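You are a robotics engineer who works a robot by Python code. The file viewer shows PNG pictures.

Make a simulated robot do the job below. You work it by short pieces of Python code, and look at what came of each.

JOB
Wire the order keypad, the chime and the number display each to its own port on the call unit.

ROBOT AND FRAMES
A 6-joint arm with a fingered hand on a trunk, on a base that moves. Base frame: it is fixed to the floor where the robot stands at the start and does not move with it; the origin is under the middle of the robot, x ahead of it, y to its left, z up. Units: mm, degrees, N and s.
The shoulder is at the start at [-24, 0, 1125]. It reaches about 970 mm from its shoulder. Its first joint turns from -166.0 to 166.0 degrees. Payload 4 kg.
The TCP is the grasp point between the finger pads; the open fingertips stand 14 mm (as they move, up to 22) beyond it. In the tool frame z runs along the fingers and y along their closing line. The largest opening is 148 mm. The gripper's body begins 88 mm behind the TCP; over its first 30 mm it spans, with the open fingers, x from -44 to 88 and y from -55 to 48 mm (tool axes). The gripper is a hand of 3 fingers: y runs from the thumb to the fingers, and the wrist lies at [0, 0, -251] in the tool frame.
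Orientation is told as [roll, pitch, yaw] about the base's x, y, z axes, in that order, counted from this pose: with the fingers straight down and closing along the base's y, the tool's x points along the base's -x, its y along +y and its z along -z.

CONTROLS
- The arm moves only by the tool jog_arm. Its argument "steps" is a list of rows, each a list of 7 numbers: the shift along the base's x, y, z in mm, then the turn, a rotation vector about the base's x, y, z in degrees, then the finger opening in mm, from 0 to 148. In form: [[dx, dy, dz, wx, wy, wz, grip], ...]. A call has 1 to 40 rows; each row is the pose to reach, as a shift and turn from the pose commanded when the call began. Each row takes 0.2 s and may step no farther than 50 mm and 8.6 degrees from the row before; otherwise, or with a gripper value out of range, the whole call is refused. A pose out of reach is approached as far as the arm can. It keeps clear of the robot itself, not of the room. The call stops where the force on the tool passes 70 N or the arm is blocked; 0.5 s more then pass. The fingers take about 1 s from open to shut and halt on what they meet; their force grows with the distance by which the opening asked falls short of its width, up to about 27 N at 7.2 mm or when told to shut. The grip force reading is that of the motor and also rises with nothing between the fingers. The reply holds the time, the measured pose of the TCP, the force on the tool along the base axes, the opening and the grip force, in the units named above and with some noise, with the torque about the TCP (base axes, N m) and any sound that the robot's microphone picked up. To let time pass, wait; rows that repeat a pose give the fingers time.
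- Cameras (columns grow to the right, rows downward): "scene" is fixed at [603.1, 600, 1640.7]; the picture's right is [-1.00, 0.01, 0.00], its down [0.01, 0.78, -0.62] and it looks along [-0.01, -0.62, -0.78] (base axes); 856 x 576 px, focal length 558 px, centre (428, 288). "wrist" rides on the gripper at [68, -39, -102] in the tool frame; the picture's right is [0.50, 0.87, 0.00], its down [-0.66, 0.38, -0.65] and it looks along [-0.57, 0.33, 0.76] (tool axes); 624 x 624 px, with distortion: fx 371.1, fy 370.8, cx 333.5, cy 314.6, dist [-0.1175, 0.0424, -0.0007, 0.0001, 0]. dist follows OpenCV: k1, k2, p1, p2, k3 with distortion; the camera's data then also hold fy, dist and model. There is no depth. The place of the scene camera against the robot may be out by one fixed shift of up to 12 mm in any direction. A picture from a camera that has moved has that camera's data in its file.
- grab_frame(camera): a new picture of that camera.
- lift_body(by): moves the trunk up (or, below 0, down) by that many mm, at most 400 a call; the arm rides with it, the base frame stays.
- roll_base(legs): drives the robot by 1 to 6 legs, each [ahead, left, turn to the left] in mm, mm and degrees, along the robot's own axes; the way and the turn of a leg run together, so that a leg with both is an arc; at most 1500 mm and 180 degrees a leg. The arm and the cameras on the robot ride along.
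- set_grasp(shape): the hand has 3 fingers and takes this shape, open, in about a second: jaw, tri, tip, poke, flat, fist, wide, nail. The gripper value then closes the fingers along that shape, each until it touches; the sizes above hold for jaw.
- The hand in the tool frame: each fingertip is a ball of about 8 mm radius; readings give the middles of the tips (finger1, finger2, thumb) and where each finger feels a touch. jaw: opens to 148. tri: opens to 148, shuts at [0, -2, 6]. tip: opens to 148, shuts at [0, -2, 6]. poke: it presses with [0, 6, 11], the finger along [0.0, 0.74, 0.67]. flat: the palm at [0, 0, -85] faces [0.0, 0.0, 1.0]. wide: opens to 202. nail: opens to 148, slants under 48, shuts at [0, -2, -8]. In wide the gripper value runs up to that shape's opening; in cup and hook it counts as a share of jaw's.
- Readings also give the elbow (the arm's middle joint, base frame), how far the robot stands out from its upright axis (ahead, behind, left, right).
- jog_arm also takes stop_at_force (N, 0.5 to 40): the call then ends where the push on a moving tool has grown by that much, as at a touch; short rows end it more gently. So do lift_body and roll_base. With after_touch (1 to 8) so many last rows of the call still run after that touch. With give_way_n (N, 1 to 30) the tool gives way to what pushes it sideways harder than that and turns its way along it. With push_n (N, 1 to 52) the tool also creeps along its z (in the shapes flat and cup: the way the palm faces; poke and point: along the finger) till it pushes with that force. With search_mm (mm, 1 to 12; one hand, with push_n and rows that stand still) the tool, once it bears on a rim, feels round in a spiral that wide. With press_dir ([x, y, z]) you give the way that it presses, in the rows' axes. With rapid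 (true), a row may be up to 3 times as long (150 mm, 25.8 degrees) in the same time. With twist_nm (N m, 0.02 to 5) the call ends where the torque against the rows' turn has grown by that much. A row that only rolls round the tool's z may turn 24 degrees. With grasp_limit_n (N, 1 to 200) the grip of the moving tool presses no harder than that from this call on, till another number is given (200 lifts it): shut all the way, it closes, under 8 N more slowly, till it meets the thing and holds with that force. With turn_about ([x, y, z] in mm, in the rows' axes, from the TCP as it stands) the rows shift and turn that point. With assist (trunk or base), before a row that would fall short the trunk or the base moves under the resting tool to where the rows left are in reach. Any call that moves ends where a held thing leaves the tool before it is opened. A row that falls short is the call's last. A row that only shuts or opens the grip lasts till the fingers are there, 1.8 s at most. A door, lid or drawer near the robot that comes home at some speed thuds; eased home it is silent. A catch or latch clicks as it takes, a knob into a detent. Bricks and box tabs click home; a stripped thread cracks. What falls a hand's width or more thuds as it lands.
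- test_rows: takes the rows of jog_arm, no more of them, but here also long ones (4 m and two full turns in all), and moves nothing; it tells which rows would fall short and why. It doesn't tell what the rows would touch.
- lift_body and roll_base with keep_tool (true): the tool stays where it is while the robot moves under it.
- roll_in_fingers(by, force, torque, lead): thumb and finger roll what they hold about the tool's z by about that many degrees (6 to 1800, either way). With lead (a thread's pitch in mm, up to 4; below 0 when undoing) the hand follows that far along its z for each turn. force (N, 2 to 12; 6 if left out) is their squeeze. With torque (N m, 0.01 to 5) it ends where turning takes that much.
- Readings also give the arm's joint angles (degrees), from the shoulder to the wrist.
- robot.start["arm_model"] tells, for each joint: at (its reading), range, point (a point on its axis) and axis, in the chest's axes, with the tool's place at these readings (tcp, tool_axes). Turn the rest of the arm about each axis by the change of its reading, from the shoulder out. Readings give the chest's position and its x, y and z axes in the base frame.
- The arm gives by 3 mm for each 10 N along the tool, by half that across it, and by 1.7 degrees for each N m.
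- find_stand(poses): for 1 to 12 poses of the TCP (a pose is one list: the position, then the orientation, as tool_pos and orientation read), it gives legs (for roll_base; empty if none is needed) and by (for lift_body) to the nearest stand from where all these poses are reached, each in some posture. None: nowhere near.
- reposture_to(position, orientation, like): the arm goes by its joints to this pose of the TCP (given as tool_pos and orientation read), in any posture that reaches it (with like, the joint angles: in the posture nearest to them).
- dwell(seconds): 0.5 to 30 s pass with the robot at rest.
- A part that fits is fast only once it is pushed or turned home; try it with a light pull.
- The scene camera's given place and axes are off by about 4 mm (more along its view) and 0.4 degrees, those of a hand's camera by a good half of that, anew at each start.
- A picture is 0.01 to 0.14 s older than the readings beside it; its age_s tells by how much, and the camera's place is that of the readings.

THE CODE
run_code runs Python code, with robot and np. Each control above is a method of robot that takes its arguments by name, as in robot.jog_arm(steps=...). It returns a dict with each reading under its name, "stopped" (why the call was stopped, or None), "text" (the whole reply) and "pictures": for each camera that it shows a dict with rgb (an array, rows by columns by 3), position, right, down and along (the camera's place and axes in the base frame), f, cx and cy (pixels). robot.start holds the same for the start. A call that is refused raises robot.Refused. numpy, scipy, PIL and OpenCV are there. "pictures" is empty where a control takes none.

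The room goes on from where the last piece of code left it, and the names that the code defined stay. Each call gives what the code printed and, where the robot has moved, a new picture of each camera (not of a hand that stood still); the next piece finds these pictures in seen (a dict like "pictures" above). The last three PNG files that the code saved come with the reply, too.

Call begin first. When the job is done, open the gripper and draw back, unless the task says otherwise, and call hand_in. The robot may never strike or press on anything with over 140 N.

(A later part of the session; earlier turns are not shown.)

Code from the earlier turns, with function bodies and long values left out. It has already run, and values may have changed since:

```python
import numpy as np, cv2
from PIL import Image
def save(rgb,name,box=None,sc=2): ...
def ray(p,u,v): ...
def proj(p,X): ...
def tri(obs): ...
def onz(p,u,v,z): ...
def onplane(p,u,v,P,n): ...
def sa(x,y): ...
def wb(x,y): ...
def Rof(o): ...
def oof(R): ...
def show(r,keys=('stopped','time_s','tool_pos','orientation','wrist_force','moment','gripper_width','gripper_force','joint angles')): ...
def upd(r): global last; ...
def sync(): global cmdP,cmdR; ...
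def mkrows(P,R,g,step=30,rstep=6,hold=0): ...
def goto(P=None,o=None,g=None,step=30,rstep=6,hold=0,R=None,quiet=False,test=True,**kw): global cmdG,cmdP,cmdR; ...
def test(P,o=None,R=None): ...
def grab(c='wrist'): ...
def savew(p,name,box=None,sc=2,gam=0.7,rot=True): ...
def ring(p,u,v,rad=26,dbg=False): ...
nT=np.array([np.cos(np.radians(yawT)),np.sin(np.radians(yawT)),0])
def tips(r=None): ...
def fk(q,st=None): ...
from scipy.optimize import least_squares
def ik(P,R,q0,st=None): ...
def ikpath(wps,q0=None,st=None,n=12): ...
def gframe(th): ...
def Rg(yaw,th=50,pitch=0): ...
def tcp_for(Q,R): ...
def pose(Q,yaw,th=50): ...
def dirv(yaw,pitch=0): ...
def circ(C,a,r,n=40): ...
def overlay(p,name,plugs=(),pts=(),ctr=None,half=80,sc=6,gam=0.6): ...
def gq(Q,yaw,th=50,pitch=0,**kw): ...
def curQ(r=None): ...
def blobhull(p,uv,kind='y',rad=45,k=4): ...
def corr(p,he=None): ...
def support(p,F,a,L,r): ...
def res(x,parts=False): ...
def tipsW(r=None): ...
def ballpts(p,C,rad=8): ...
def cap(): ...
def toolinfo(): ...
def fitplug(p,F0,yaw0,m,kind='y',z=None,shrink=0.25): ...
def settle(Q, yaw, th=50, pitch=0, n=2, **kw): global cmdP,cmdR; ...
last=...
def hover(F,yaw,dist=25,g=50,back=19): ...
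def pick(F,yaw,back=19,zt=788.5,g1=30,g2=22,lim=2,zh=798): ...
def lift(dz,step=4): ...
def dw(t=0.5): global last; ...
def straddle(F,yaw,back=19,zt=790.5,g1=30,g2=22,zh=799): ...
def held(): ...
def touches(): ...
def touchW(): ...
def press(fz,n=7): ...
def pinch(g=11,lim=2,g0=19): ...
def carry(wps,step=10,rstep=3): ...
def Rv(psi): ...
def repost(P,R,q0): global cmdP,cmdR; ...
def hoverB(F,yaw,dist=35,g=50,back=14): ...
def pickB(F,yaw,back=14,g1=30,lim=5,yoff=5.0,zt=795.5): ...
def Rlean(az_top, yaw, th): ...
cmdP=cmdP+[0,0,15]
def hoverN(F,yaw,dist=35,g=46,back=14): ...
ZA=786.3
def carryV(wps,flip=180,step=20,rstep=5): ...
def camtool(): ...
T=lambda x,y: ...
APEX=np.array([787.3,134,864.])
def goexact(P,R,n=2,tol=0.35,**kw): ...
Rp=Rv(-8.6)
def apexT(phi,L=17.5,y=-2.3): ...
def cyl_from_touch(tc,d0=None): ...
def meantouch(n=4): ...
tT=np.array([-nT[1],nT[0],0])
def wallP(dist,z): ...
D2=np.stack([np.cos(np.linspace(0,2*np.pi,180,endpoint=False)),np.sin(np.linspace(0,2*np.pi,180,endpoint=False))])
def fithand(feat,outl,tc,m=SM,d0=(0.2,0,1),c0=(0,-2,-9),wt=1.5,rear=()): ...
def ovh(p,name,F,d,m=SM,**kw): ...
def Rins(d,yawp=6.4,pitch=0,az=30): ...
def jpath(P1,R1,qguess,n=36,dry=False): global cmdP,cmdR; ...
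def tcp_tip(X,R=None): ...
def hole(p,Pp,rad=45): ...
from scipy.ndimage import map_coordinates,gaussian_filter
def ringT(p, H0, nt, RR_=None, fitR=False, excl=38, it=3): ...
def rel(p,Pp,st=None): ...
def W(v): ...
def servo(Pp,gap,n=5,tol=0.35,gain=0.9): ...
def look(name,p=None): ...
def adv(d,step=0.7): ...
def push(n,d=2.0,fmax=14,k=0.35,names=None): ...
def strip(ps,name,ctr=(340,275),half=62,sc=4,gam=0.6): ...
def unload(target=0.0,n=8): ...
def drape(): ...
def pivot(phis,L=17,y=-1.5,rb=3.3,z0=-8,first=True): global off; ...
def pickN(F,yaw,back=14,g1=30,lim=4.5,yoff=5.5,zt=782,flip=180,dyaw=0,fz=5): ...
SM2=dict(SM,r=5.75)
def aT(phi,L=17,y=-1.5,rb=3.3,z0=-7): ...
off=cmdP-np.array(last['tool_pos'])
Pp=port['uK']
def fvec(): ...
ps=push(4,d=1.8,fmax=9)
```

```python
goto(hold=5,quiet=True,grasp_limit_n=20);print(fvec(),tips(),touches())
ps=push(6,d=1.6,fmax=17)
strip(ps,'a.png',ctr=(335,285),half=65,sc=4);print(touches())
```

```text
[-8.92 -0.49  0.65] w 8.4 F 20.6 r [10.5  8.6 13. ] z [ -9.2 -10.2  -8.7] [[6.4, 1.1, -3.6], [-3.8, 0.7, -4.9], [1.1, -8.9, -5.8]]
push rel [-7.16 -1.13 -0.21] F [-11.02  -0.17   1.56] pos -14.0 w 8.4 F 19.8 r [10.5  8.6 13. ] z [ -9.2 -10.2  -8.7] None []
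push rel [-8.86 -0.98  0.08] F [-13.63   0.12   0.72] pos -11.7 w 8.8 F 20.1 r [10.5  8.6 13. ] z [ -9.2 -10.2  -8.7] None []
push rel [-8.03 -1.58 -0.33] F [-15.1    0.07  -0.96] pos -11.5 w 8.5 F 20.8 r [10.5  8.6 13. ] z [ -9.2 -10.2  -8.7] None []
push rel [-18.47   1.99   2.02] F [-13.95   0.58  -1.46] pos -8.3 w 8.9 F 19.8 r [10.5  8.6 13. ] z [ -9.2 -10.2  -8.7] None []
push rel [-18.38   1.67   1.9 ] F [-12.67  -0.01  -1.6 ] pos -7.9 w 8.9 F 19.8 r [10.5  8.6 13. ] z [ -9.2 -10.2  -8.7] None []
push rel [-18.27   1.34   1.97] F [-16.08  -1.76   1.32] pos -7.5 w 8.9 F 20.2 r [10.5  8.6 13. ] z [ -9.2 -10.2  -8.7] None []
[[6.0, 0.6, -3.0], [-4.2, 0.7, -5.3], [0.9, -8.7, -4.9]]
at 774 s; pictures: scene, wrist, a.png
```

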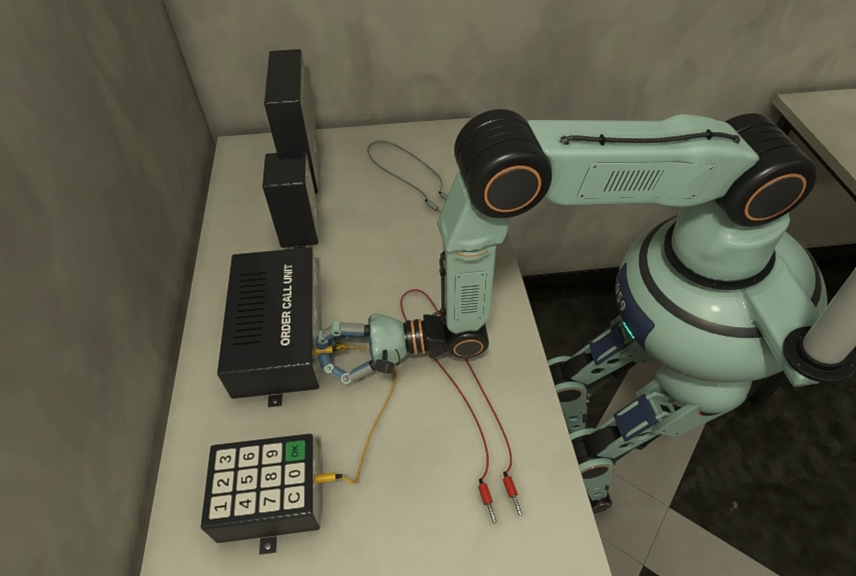

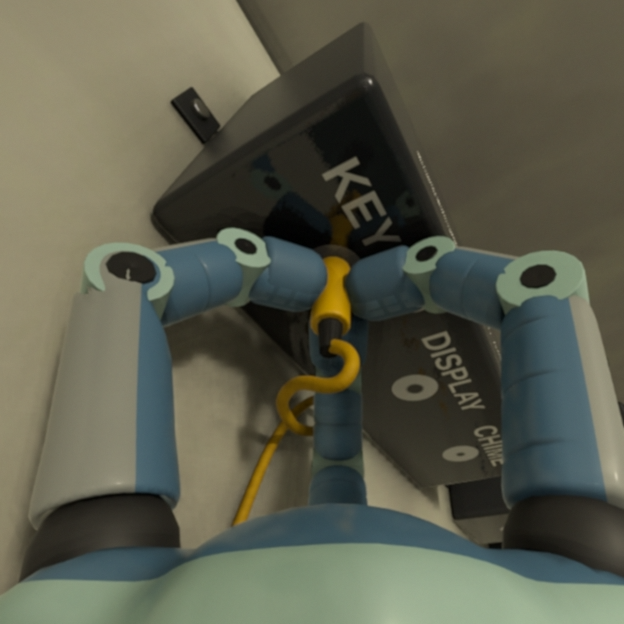

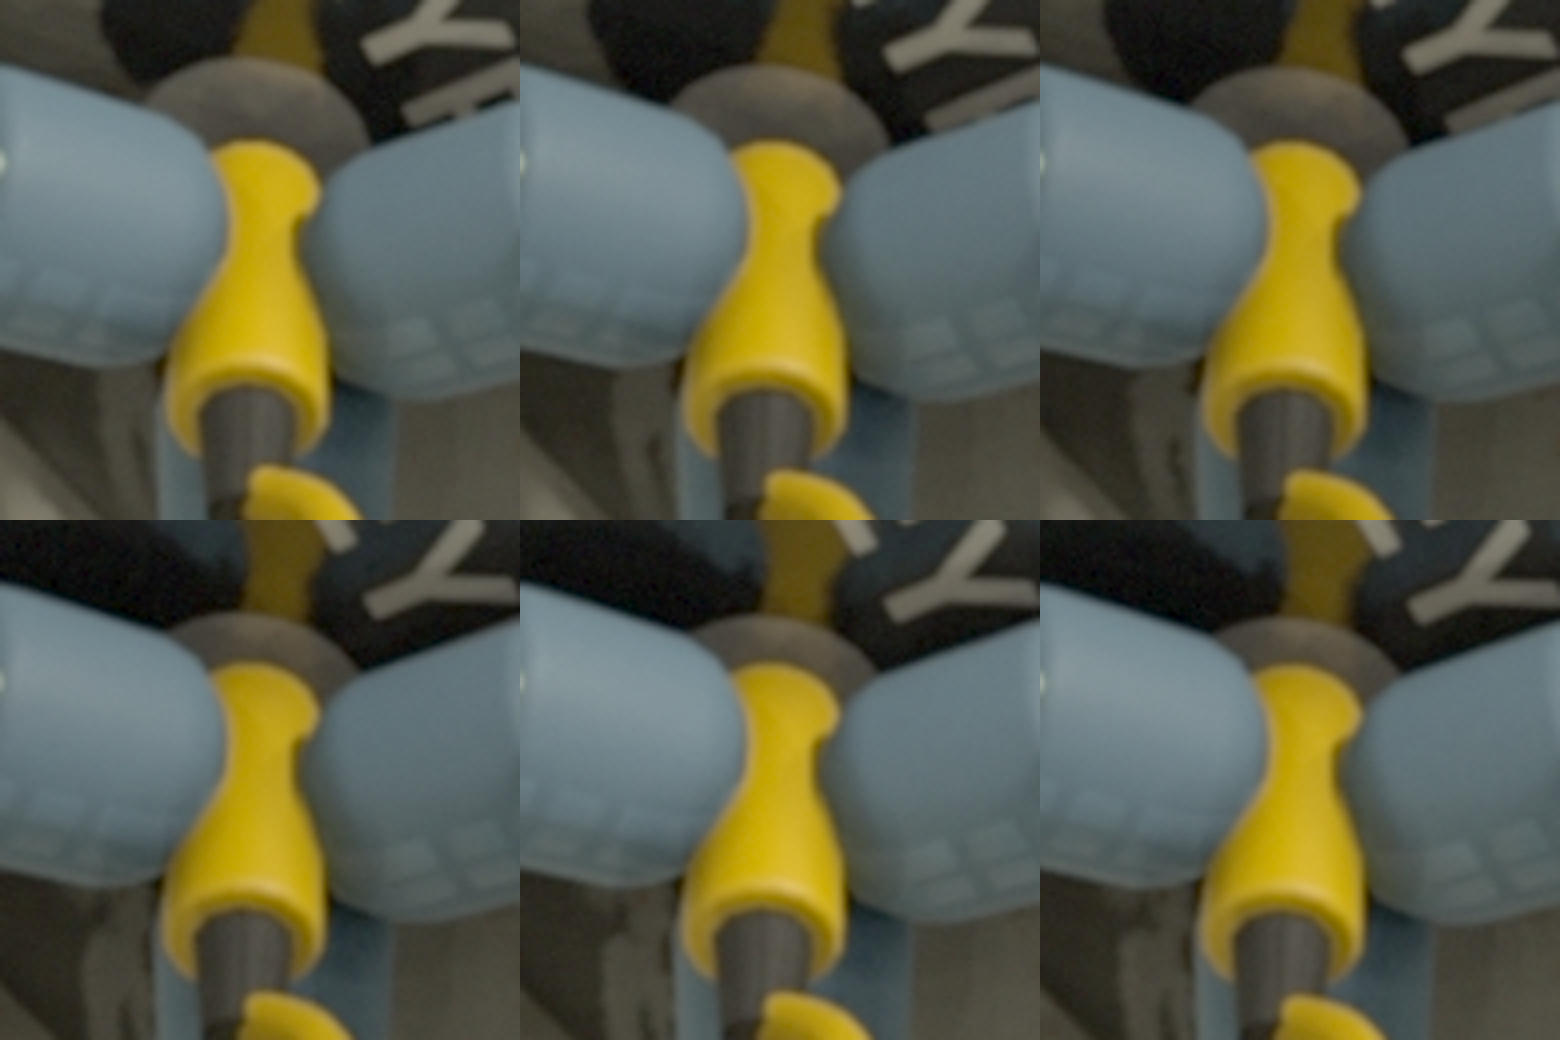

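```python
ps=push(1,d=1.2,fmax=20)
unload();pa=cap();unload(2.5,n=4);pb=cap();unload()
goto(g=28,hold=4,quiet=True);print(fvec(),tips())
for d_ in [20,30,25]:
    r=goto(cmdP-nT*d_+[0,0,1],step=6,hold=2,quiet=True,stop_at_force=4);print(r['stopped'],last['wrist_force'])
pc=cap()
strip([ps[0],pa,pb],'a.png',ctr=(335,285),half=65,sc=4)
overlay(pc,'b.png',[(Pp,nT,SM2)],ctr=proj(pc,Pp),half=80,sc=6)
```

```text
push rel [-12.63  -1.76  -0.14] F [-18.12   0.37  -0.19] pos -7.4 w 9.0 F 19.5 r [10.5  8.6 13. ] z [ -9.2 -10.2  -8.7] None []
unload [-0.08  0.1  -2.69] -7.3
unload [ 2.11 -0.72 -0.24] -8.2
unload [ 0.54 -0.62  0.25] -8.1
[0.25 0.15 0.15] w 28.2 F 0.1 r [21.8 23.  21.7] z [-7.7 -7.1 -8. ]
None [-1.1, -0.4, 0.0]
None [-0.3, 0.6, -0.7]
None [-0.2, 0.1, 0.1]
at 796 s; pictures: scene, wrist, a.png, b.png
```

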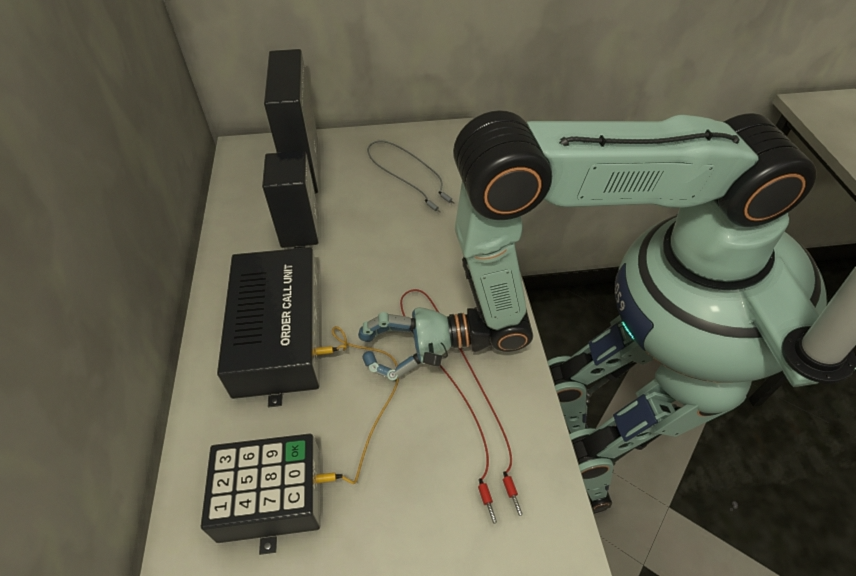

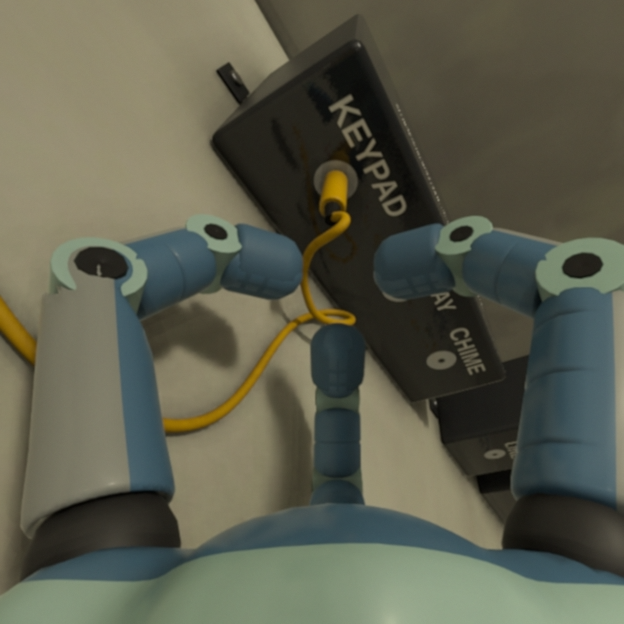

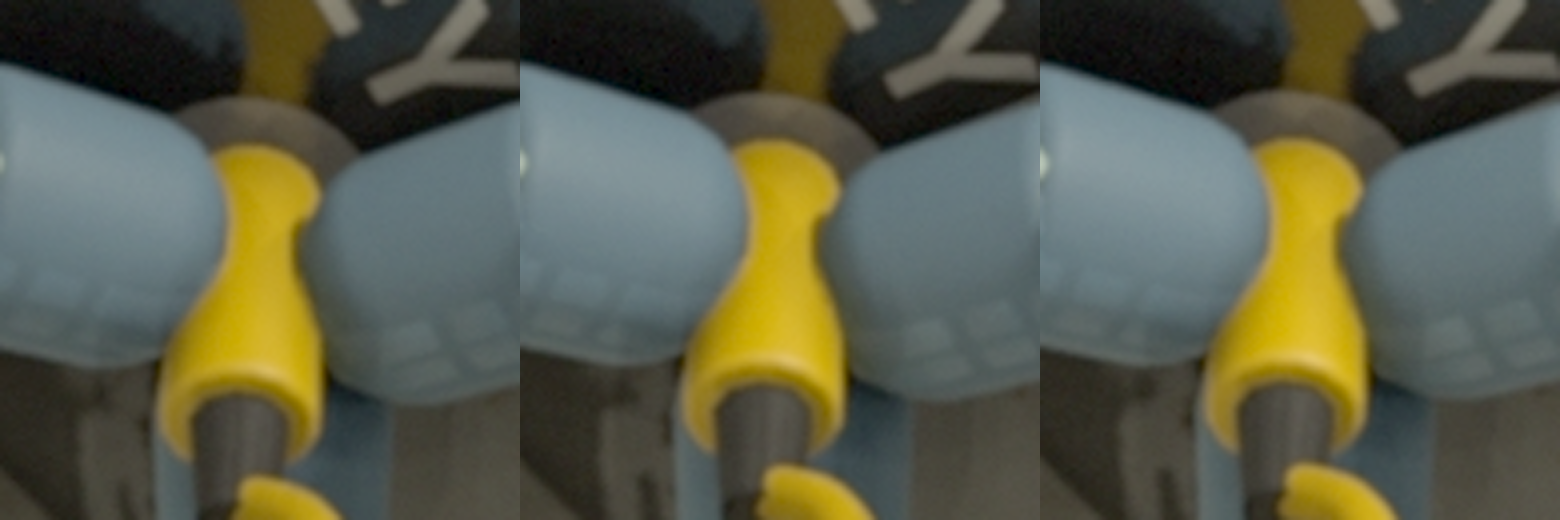

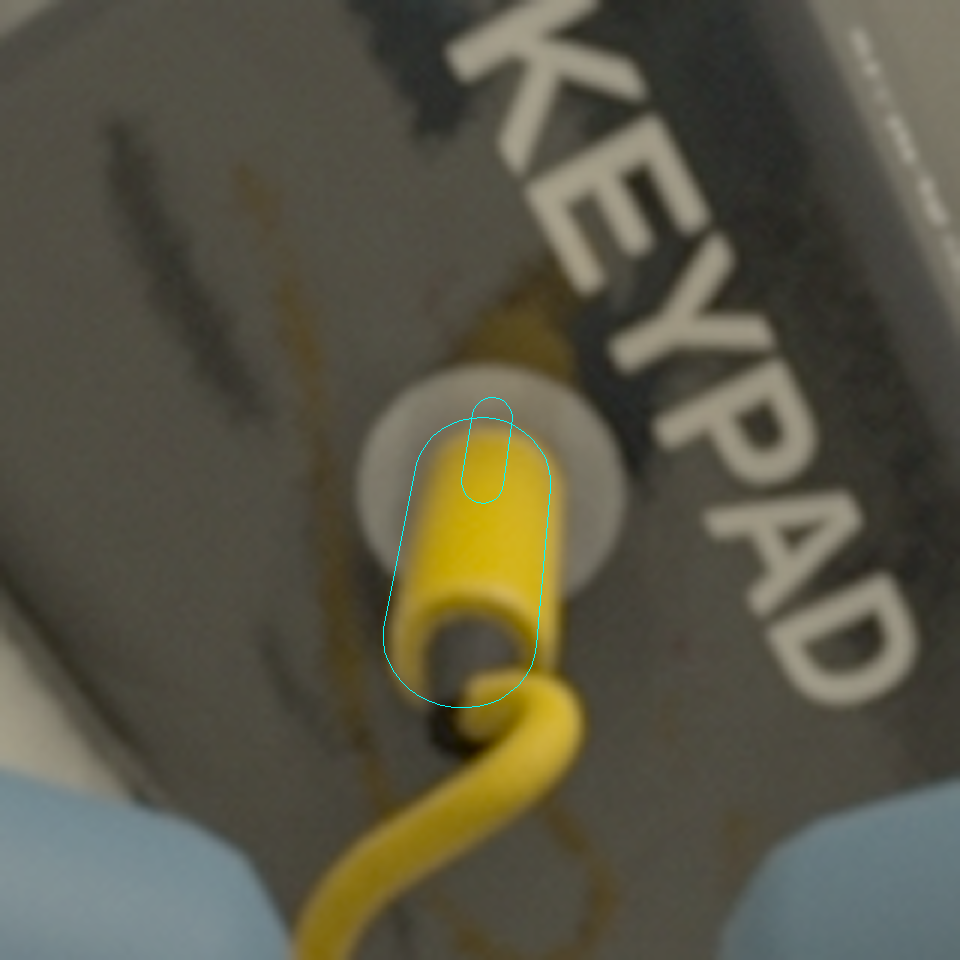

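```python
goto(cmdP+[-15,-10,60],step=10,hold=1,quiet=True);print(last['tool_pos'],last['joint angles'])
r=jpath([640,-60,890],Rv(-120),[10,35,0,95,0,42,20],n=28)
F0=np.array([541,-330,ZA]);Rg_=Rv(130-180)
goto([560,-300,880],R=Rg_,g=46,step=25,rstep=6,hold=2,quiet=True);print(last['tool_pos'],last['joint angles'])
p=hoverN(F0,130,dist=45);print(last['tool_pos'])
Tf=overlay(p,'a.png',[(F0,dirv(130),SM2)],ctr=proj(p,F0-14*dirv(130)),half=90,sc=6)
```

```text
[695.5, 64.0, 888.3] [-4.0, 56.6, 0.0, 130.3, 5.1, -99.7, 61.0]
jpath [  -4.   57.    0.  130.    5. -100.   61.] -> [ 12.  31.   0. 106.   3.  36.  22.]
max step 4.1
every row is in reach
{'stopped': None, 'time_s': 804.0, 'tool_pos': [642.6, -59.1, 891.0], 'orientation': [-0.4, 0.1, -119.8], 'wrist_force': [-1.0, -0.1, 0.0], 'moment': [0.0, -0.01, -0.01], 'gripper_width': 27.9, 'gripper_force': 0.0, 'joint angles': [11.7, 30.8, 0.0, 105.2, 3.0, 37.0, 21.9]}
[561.2, -299.5, 882.1] [41.1, 34.2, 0.0, 103.8, 8.4, 36.8, -81.7]
[525.7, -330.6, 823.2]
at 808 s; pictures: scene, wrist, a.png
```

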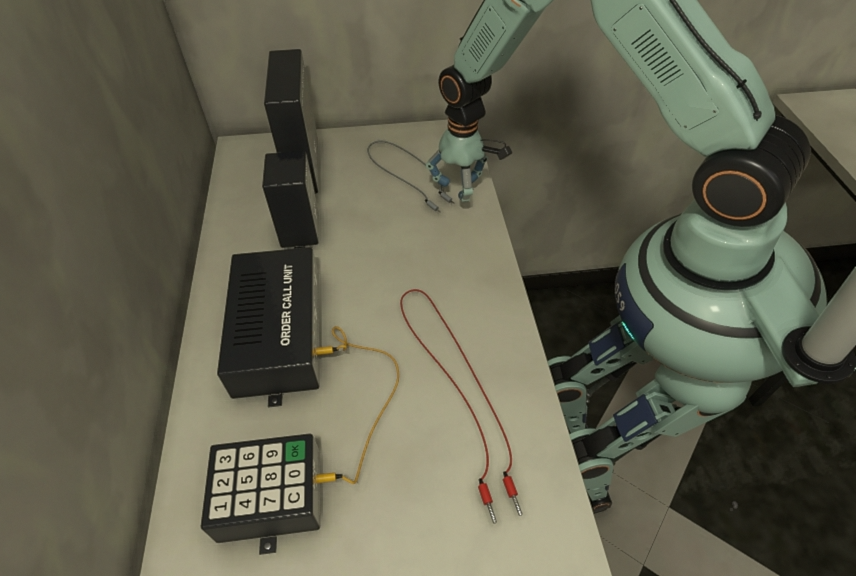

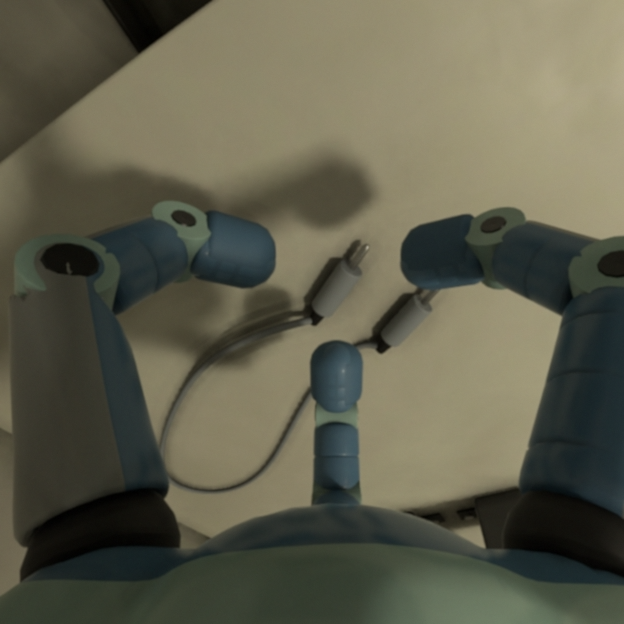

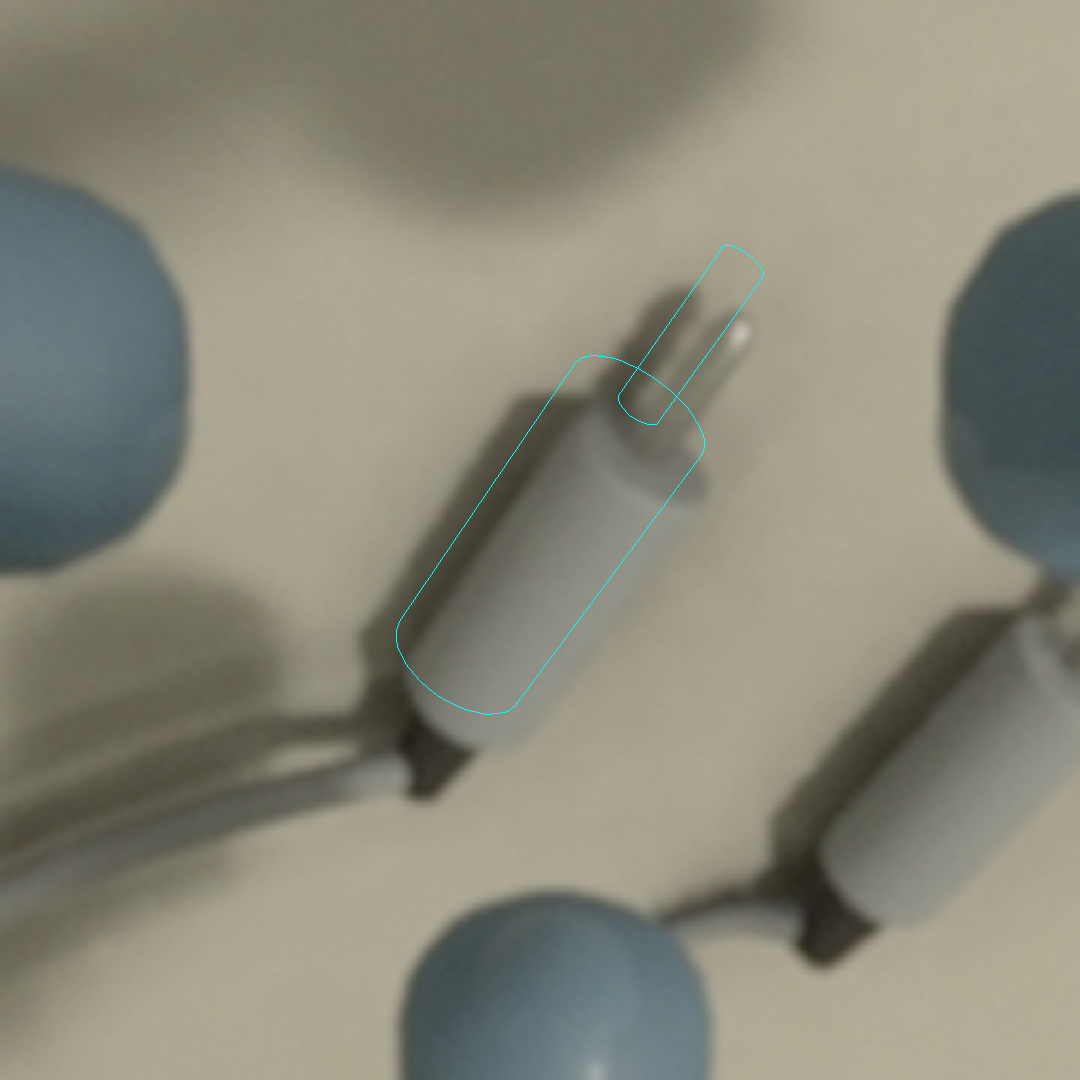

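```python
def fitman(p,feat,outl,F0,yaw0,m,z):
    outl=np.array(outl,float)
    def f(x):
        F=np.array([x[0],x[1],z]);d=dirv(x[2]);o=[(proj(p,F-s*d)-np.array(uv))*w for s,uv,w in feat]
        if len(outl):
            sp=(proj(p,np.vstack([circ(F,d,m['r'],60),circ(F-d*m['L'],d,m['r'],60)]))@D2).max(0)
            o.append((outl@D2-sp).max(1))
        return np.concatenate(o)
    o=least_squares(f,[F0[0],F0[1],yaw0]);print('fit',o.x,o.fun.round(1));return np.array([o.x[0],o.x[1],z]),o.x[2]
F,yaw=fitman(p,[(-12.25,Tf(733,335),1),(36.5,Tf(420,785),0.5)],[Tf(592,400),Tf(706,495),Tf(408,665),Tf(525,738),Tf(470,750),Tf(660,405)],F0,130,SM2,ZA)
overlay(p,'a.png',[(F,dirv(yaw),SM2)],ctr=proj(p,F-14*dirv(yaw)),half=70,sc=7)
im=gaussian_filter(p['rgb'].astype(float),(1,1,0));q=im[...,2]/(im[...,0]+1);Image.fromarray(cv2.resize(np.clip((q[200:380,260:440]-0.6)*500,0,255).astype(np.uint8),None,fx=4,fy=4)).save('b.png')
```

```text
fit [ 544.85 -330.72  130.22] [ 0.2 -1.2 -0.2 -1.3  0.2 -0.4 -0.  -0.3  0.8  2.2]
at 808 s; pictures: a.png, b.png
```

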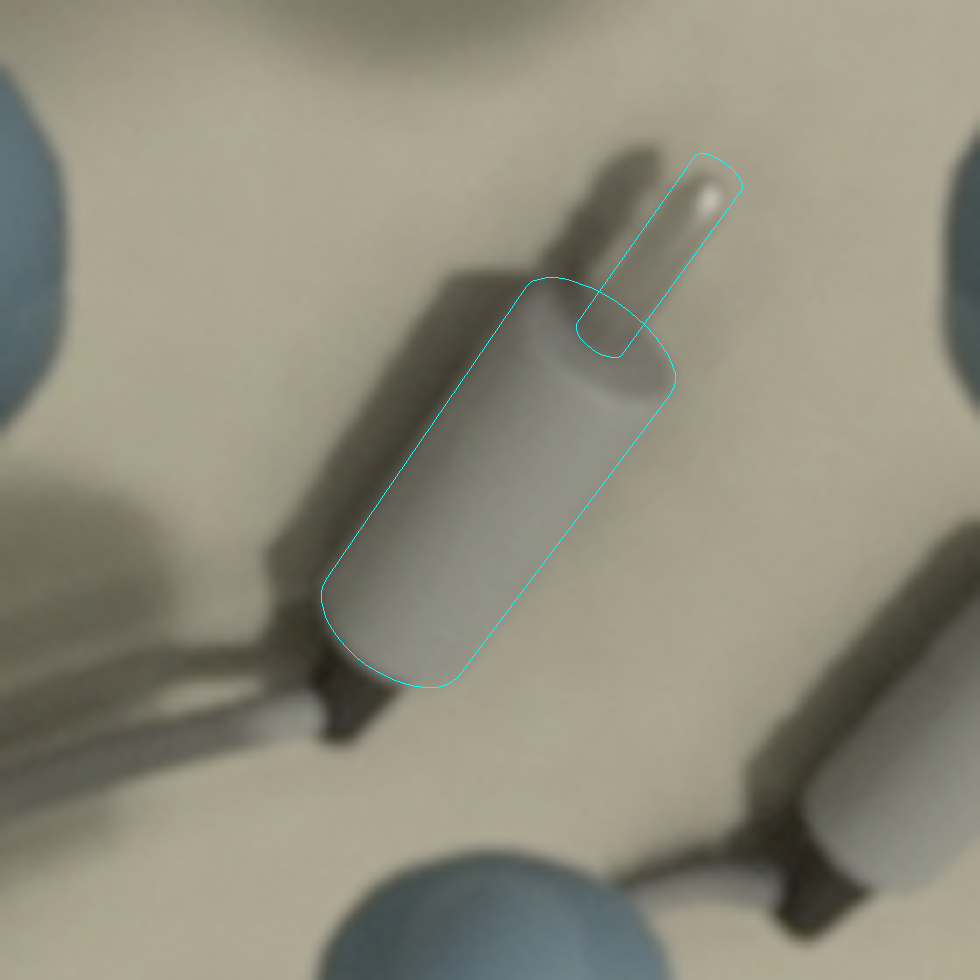

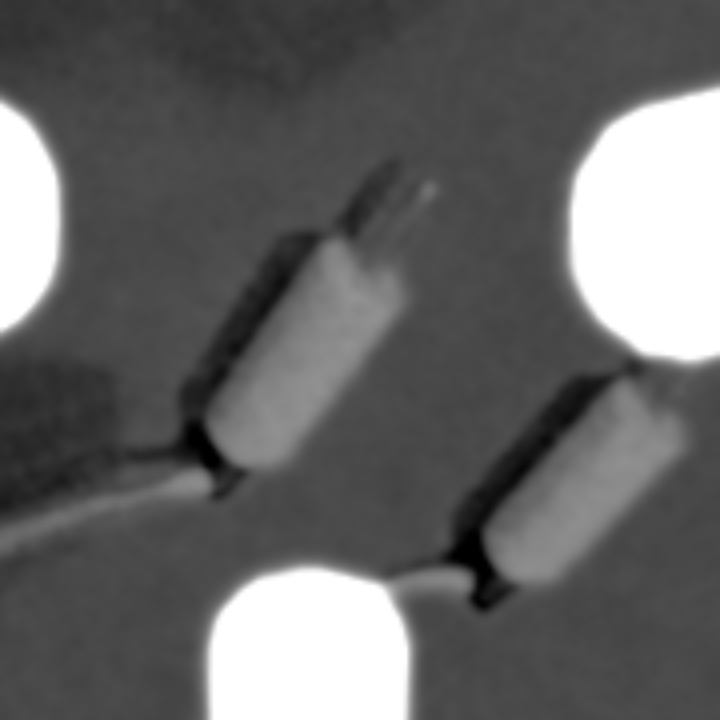

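```python
p0=pickN(F,yaw,back=14,g1=30,lim=4.5,yoff=5.5)
p1=cap()
goto(cmdP+[0,0,12],step=3,hold=2,quiet=True);print(tips(),touches())
print(meantouch(2))
strip([p0,p1,cap()],'a.png',ctr=(335,290),half=100,sc=3)
```

```text
err [-1.81  0.14 -1.6 ]
[558.2, -338.8, 784.3] w 29.3 F 0.0 r [22.7 23.2 22.7] z [-8.6 -8.  -7.9] [0.03, -0.26, 0.13]
[558.7, -337.8, 778.7] w 30.3 F 0.0 r [22.7 23.8 22.7] z [-8.6 -7.6 -7.9] [-0.3, 0.09, 4.9] [array([ 556.2, -319.8,  778.8]), array([ 576.5, -345.2,  778. ]), array([ 541.3, -352.3,  778.5])]
[557.6, -339.0, 778.5] w 16.7 F 4.3 r [14.6 13.6 16.8] z [-9.  -8.9 -8.9] [-0.44, -1.13, 5.63] [[11.4, 0.5, -8.3], [-10.7, 1.9, -7.8], [-0.2, -12.1, -4.8]]
[557.6, -338.9, 778.4] w 16.8 F 4.2 r [13.2 13.6 16.8] z [-10.4  -8.9  -8.9] [-0.69, -1.62, 7.15] [[11.5, 1.2, -9.0], [-12.2, 3.0, -7.0], [-0.7, -13.3, -5.2]]
w 15.7 F 4.5 r [13.6 13.6 17.3] z [-8.9 -8.9 -8.1] [[12.1, 0.0, -7.0], [-11.3, 0.8, -7.9], [-0.4, -11.2, -6.6]]
[[ 11.8   -0.05  -8.35]
 [-11.25   1.15  -7.9 ]
 [ -0.05 -11.3   -7.3 ]]
at 824 s; pictures: scene, wrist, a.png
```

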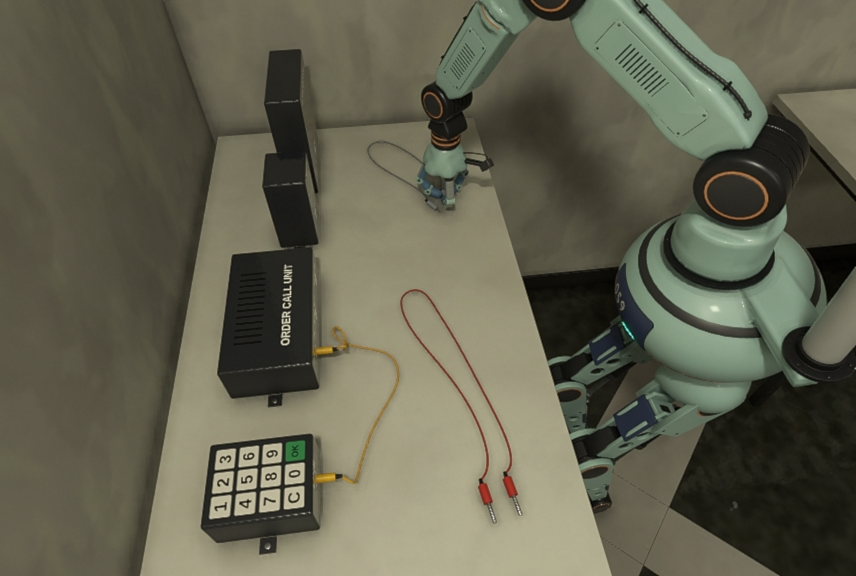

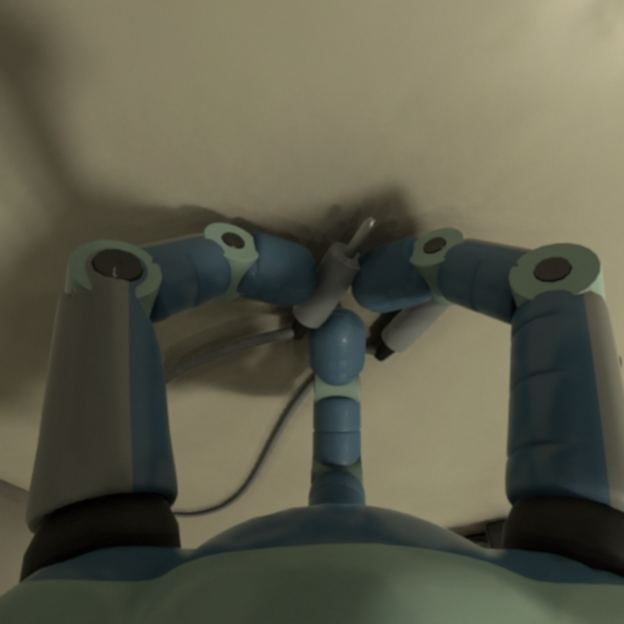

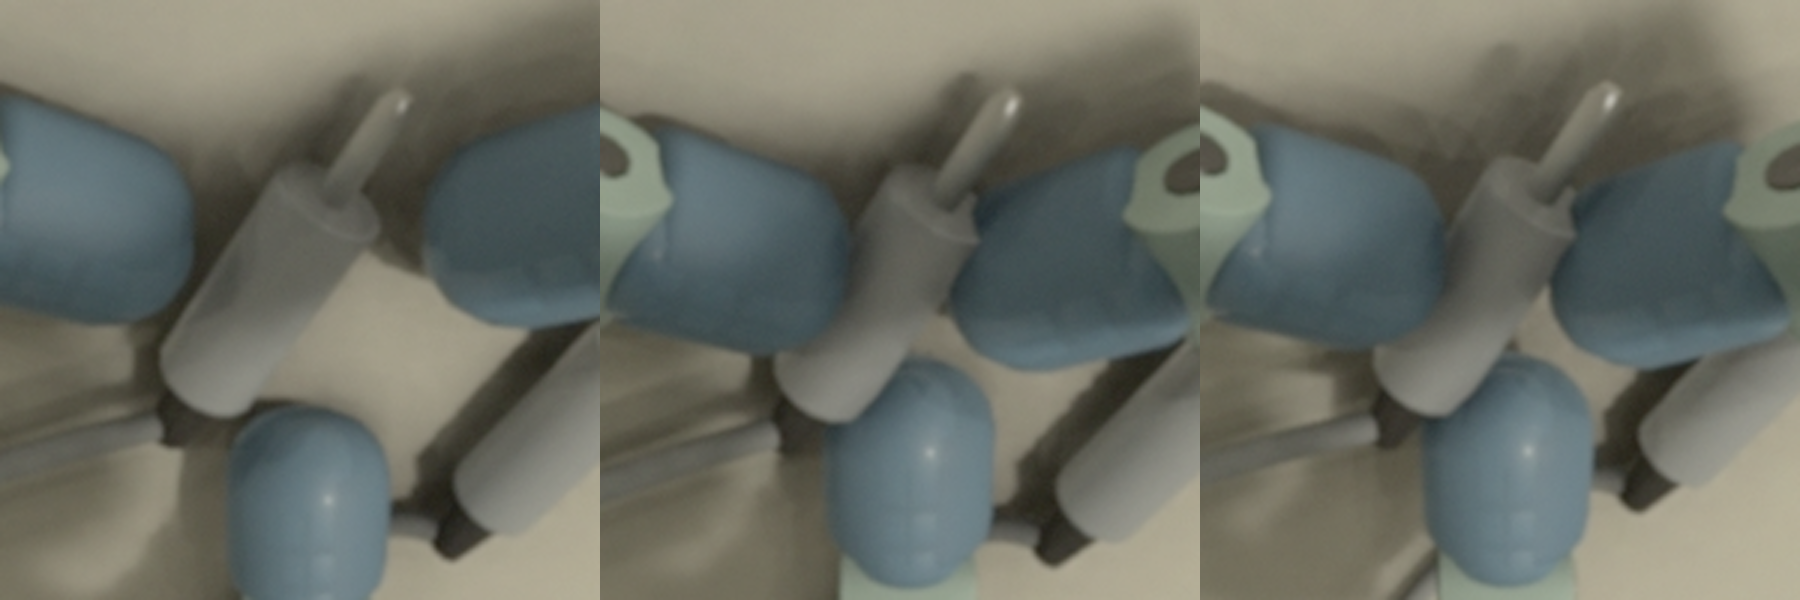

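```python
ok=carryV([([560,-300,815],135),([640,-200,815],150),([690,-80,835],165),([715,30,880],171.4),([735,165,888],171.4),([760,155,886],171.4)],step=14,rstep=4)
print(touches());p=cap();overlay(p,'a.png',pts=[APEX],ctr=(335,310),half=120,sc=4)
```

```text
[562.7, -299.7, 816.9] w 15.7 F 4.5 r [13.6 13.6 17.3] z [-8.9 -8.9 -8.1] [40.3, 41.8, 0.0, 103.1, 9.7, 29.6, -87.4] None [-0.4, -0.5, 0.2]
[641.6, -198.0, 814.7] w 16.2 F 4.7 r [13.6 13.6 16.9] z [-8.9 -8.9 -8.9] [26.3, 43.2, 0.0, 97.8, 5.9, 32.4, -85.2] None [0.0, -0.1, -0.2]
[692.3, -79.0, 837.5] w 16.2 F 4.7 r [13.6 13.6 16.9] z [-8.9 -8.9 -8.9] [12.9, 42.1, 0.0, 93.2, 2.7, 37.5, -84.3] None [-1.0, -0.4, -0.5]
[716.0, 30.4, 881.2] w 16.2 F 4.7 r [13.6 13.6 16.9] z [-8.9 -8.9 -8.9] [1.6, 39.8, 0.0, 88.1, 0.1, 44.7, -77.3] None [0.3, -0.5, 0.5]
[736.2, 167.5, 888.1] w 16.2 F 4.6 r [13.6 13.6 16.9] z [-8.9 -8.9 -8.9] [-11.1, 45.3, 0.0, 75.2, -2.0, 52.2, -63.4] None [0.3, -0.3, 0.2]
[761.9, 154.6, 886.5] w 16.2 F 4.7 r [13.6 13.6 16.9] z [-8.9 -8.9 -8.9] [-9.3, 48.6, 0.0, 68.5, -1.5, 55.5, -65.5] None [-0.1, 0.1, -0.5]
[[11.5, 0.9, -7.3], [-11.2, 1.6, -6.5], [0.2, -10.8, -6.2]]
at 836 s; pictures: scene, wrist, a.png
```

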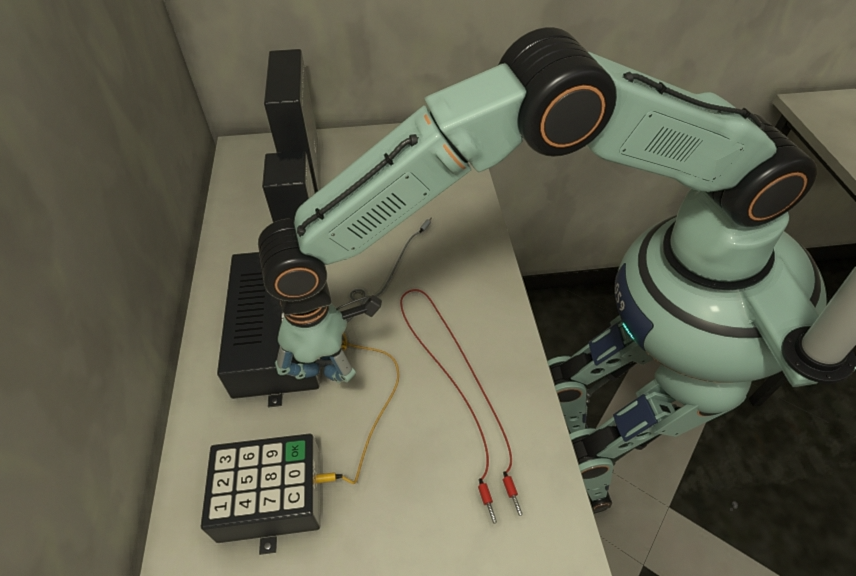

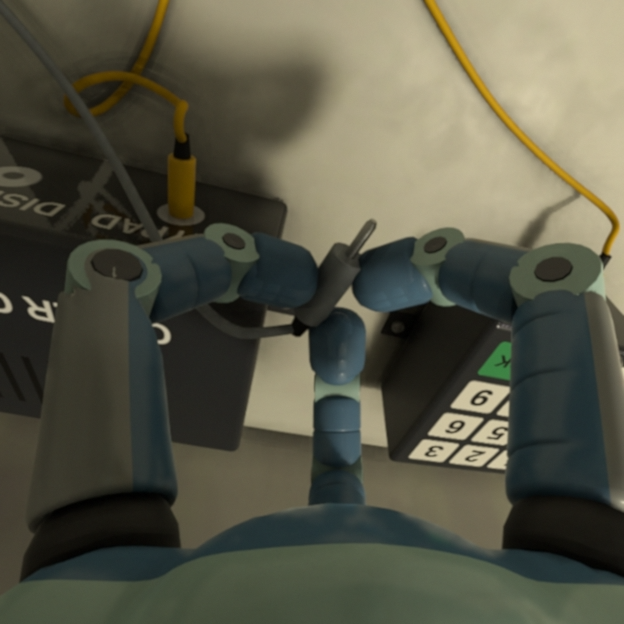

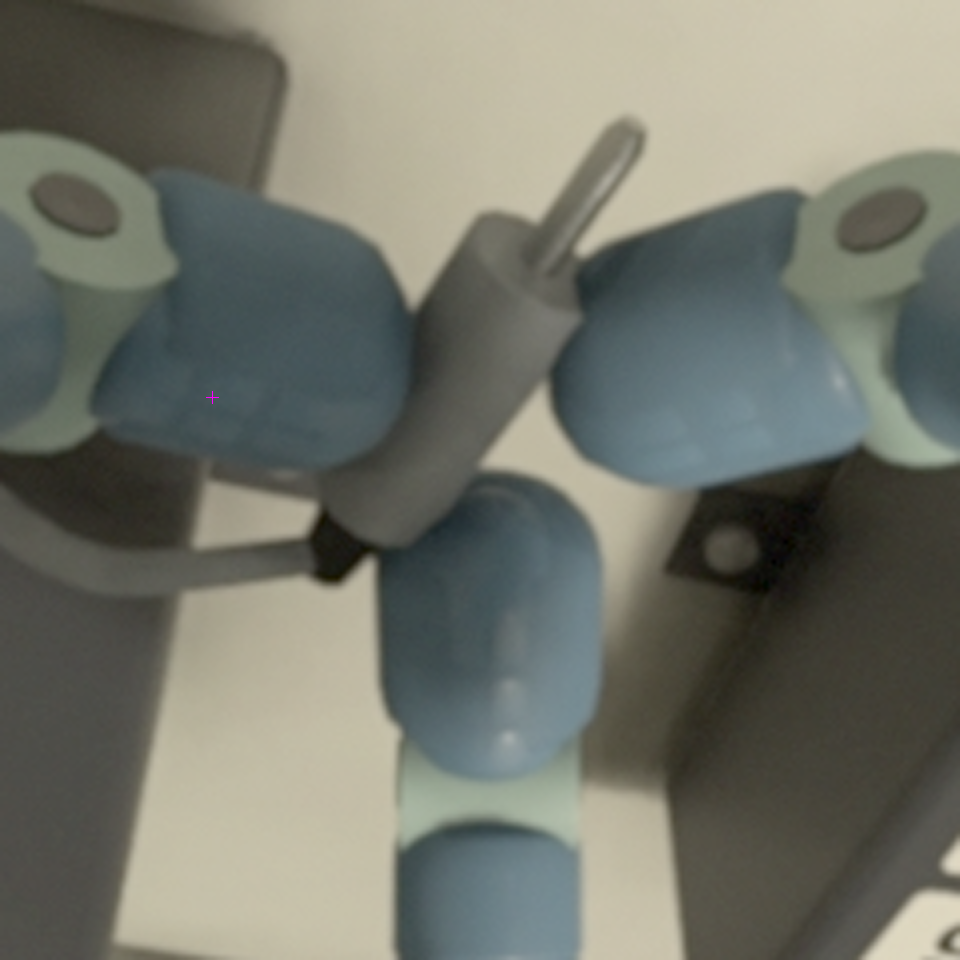

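```python
def approach(L=17,y=-3,z0=-7,rb=3.3,hs=(12,6,1)):
    global off
    Pa=APEX-Rp@aT(0,L=L,y=y,z0=z0,rb=rb)
    goexact(Pa+[0,0,18],Rp,step=5);off=cmdP-np.array(last['tool_pos']);ps=[]
    for h in hs:
        goto(Pa+off+[0,0,h],step=1.5,hold=3,quiet=True);print(h,last['tool_pos'],last['mean force'],tips(),touches());ps.append(cap())
        if np.linalg.norm(last['mean force'])>2.5:break
        off=cmdP-np.array(last['tool_pos']) if h>3 else off
    off=cmdP-np.array(last['tool_pos']);print('off',off)
    return ps
ps=approach(L=16.5)
ps+=pivot([5,12,20,30,40,45],L=16.5,y=-2.2,z0=-7,first=False)
strip(ps,'a.png',ctr=(335,285),half=85,sc=3)
```

```text
12 [771.0, 139.9, 875.6] [-0.03, -0.23, -0.54] w 16.2 F 4.6 r [13.6 13.6 16.9] z [-8.9 -8.9 -8.9] [[12.3, 1.2, -7.1], [-11.1, 1.1, -6.3], [0.5, -10.9, -8.3]]
6 [772.0, 138.9, 869.9] [-0.35, -0.01, -0.1] w 16.2 F 4.7 r [13.6 13.6 16.9] z [-8.9 -8.9 -8.9] [[12.4, 1.3, -7.1], [-11.0, 1.3, -6.8], [0.2, -10.7, -7.3]]
1 [771.7, 140.0, 861.6] [-0.22, 0.4, 1.37] w 16.2 F 5.0 r [13.6 13.6 15.8] z [-8.9 -8.9 -9.1] [[11.8, 1.9, -7.4], [-10.6, 1.4, -7.6], [0.2, -11.2, -7.0]]
off [-1.5 -0.1 -0.9]
5 [771.4, 139.0, 861.3] [0.06, 1.26, 1.82] w 16.3 F 4.5 r [13.6 13.6 15.8] z [-8.9 -8.9 -9.1] [[11.9, 1.1, -7.0], [-11.0, 1.7, -7.5], [0.4, -11.0, -6.9]] None
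12 [769.0, 140.1, 859.1] [-0.47, 1.04, 2.9] w 16.5 F 5.1 r [13.6 13.6 15.8] z [-8.9 -8.9 -9.1] [[11.6, -0.6, -6.1], [-10.8, 1.1, -8.7], [0.6, -11.3, -8.2]] None
20 [770.5, 137.6, 856.8] [-1.19, 0.74, 2.45] w 16.5 F 4.3 r [13.6 12.9 16. ] z [-8.9 -8.8 -9.9] [[11.8, 0.3, -3.2], [-10.9, 0.3, -8.5], [-0.3, -10.7, -9.4]] None
30 [772.5, 137.5, 854.0] [-1.79, -0.22, 1.43] w 16.5 F 4.7 r [13.6 14.2 16.6] z [-8.9 -9.2 -9.5] [[9.4, 0.9, -5.0], [-10.9, 1.8, -11.5], [0.0, -11.2, -9.8]] None
40 [773.4, 136.4, 851.4] [-0.17, 0.21, 0.44] w 15.8 F 4.5 r [13.6 13.1 16.6] z [-8.9 -8.8 -9.5] [[10.2, 1.2, -4.0], [-10.9, 1.3, -10.3], [0.1, -9.4, -9.8]] None
45 [773.8, 138.0, 851.5] [-0.41, 0.21, 0.48] w 15.6 F 4.8 r [12.3 13.1 16.6] z [-8.3 -8.8 -9.5] [[8.3, 0.3, -4.2], [-11.3, 1.0, -11.0], [1.1, -10.0, -10.2]] None
at 851 s; pictures: scene, wrist, a.png
```

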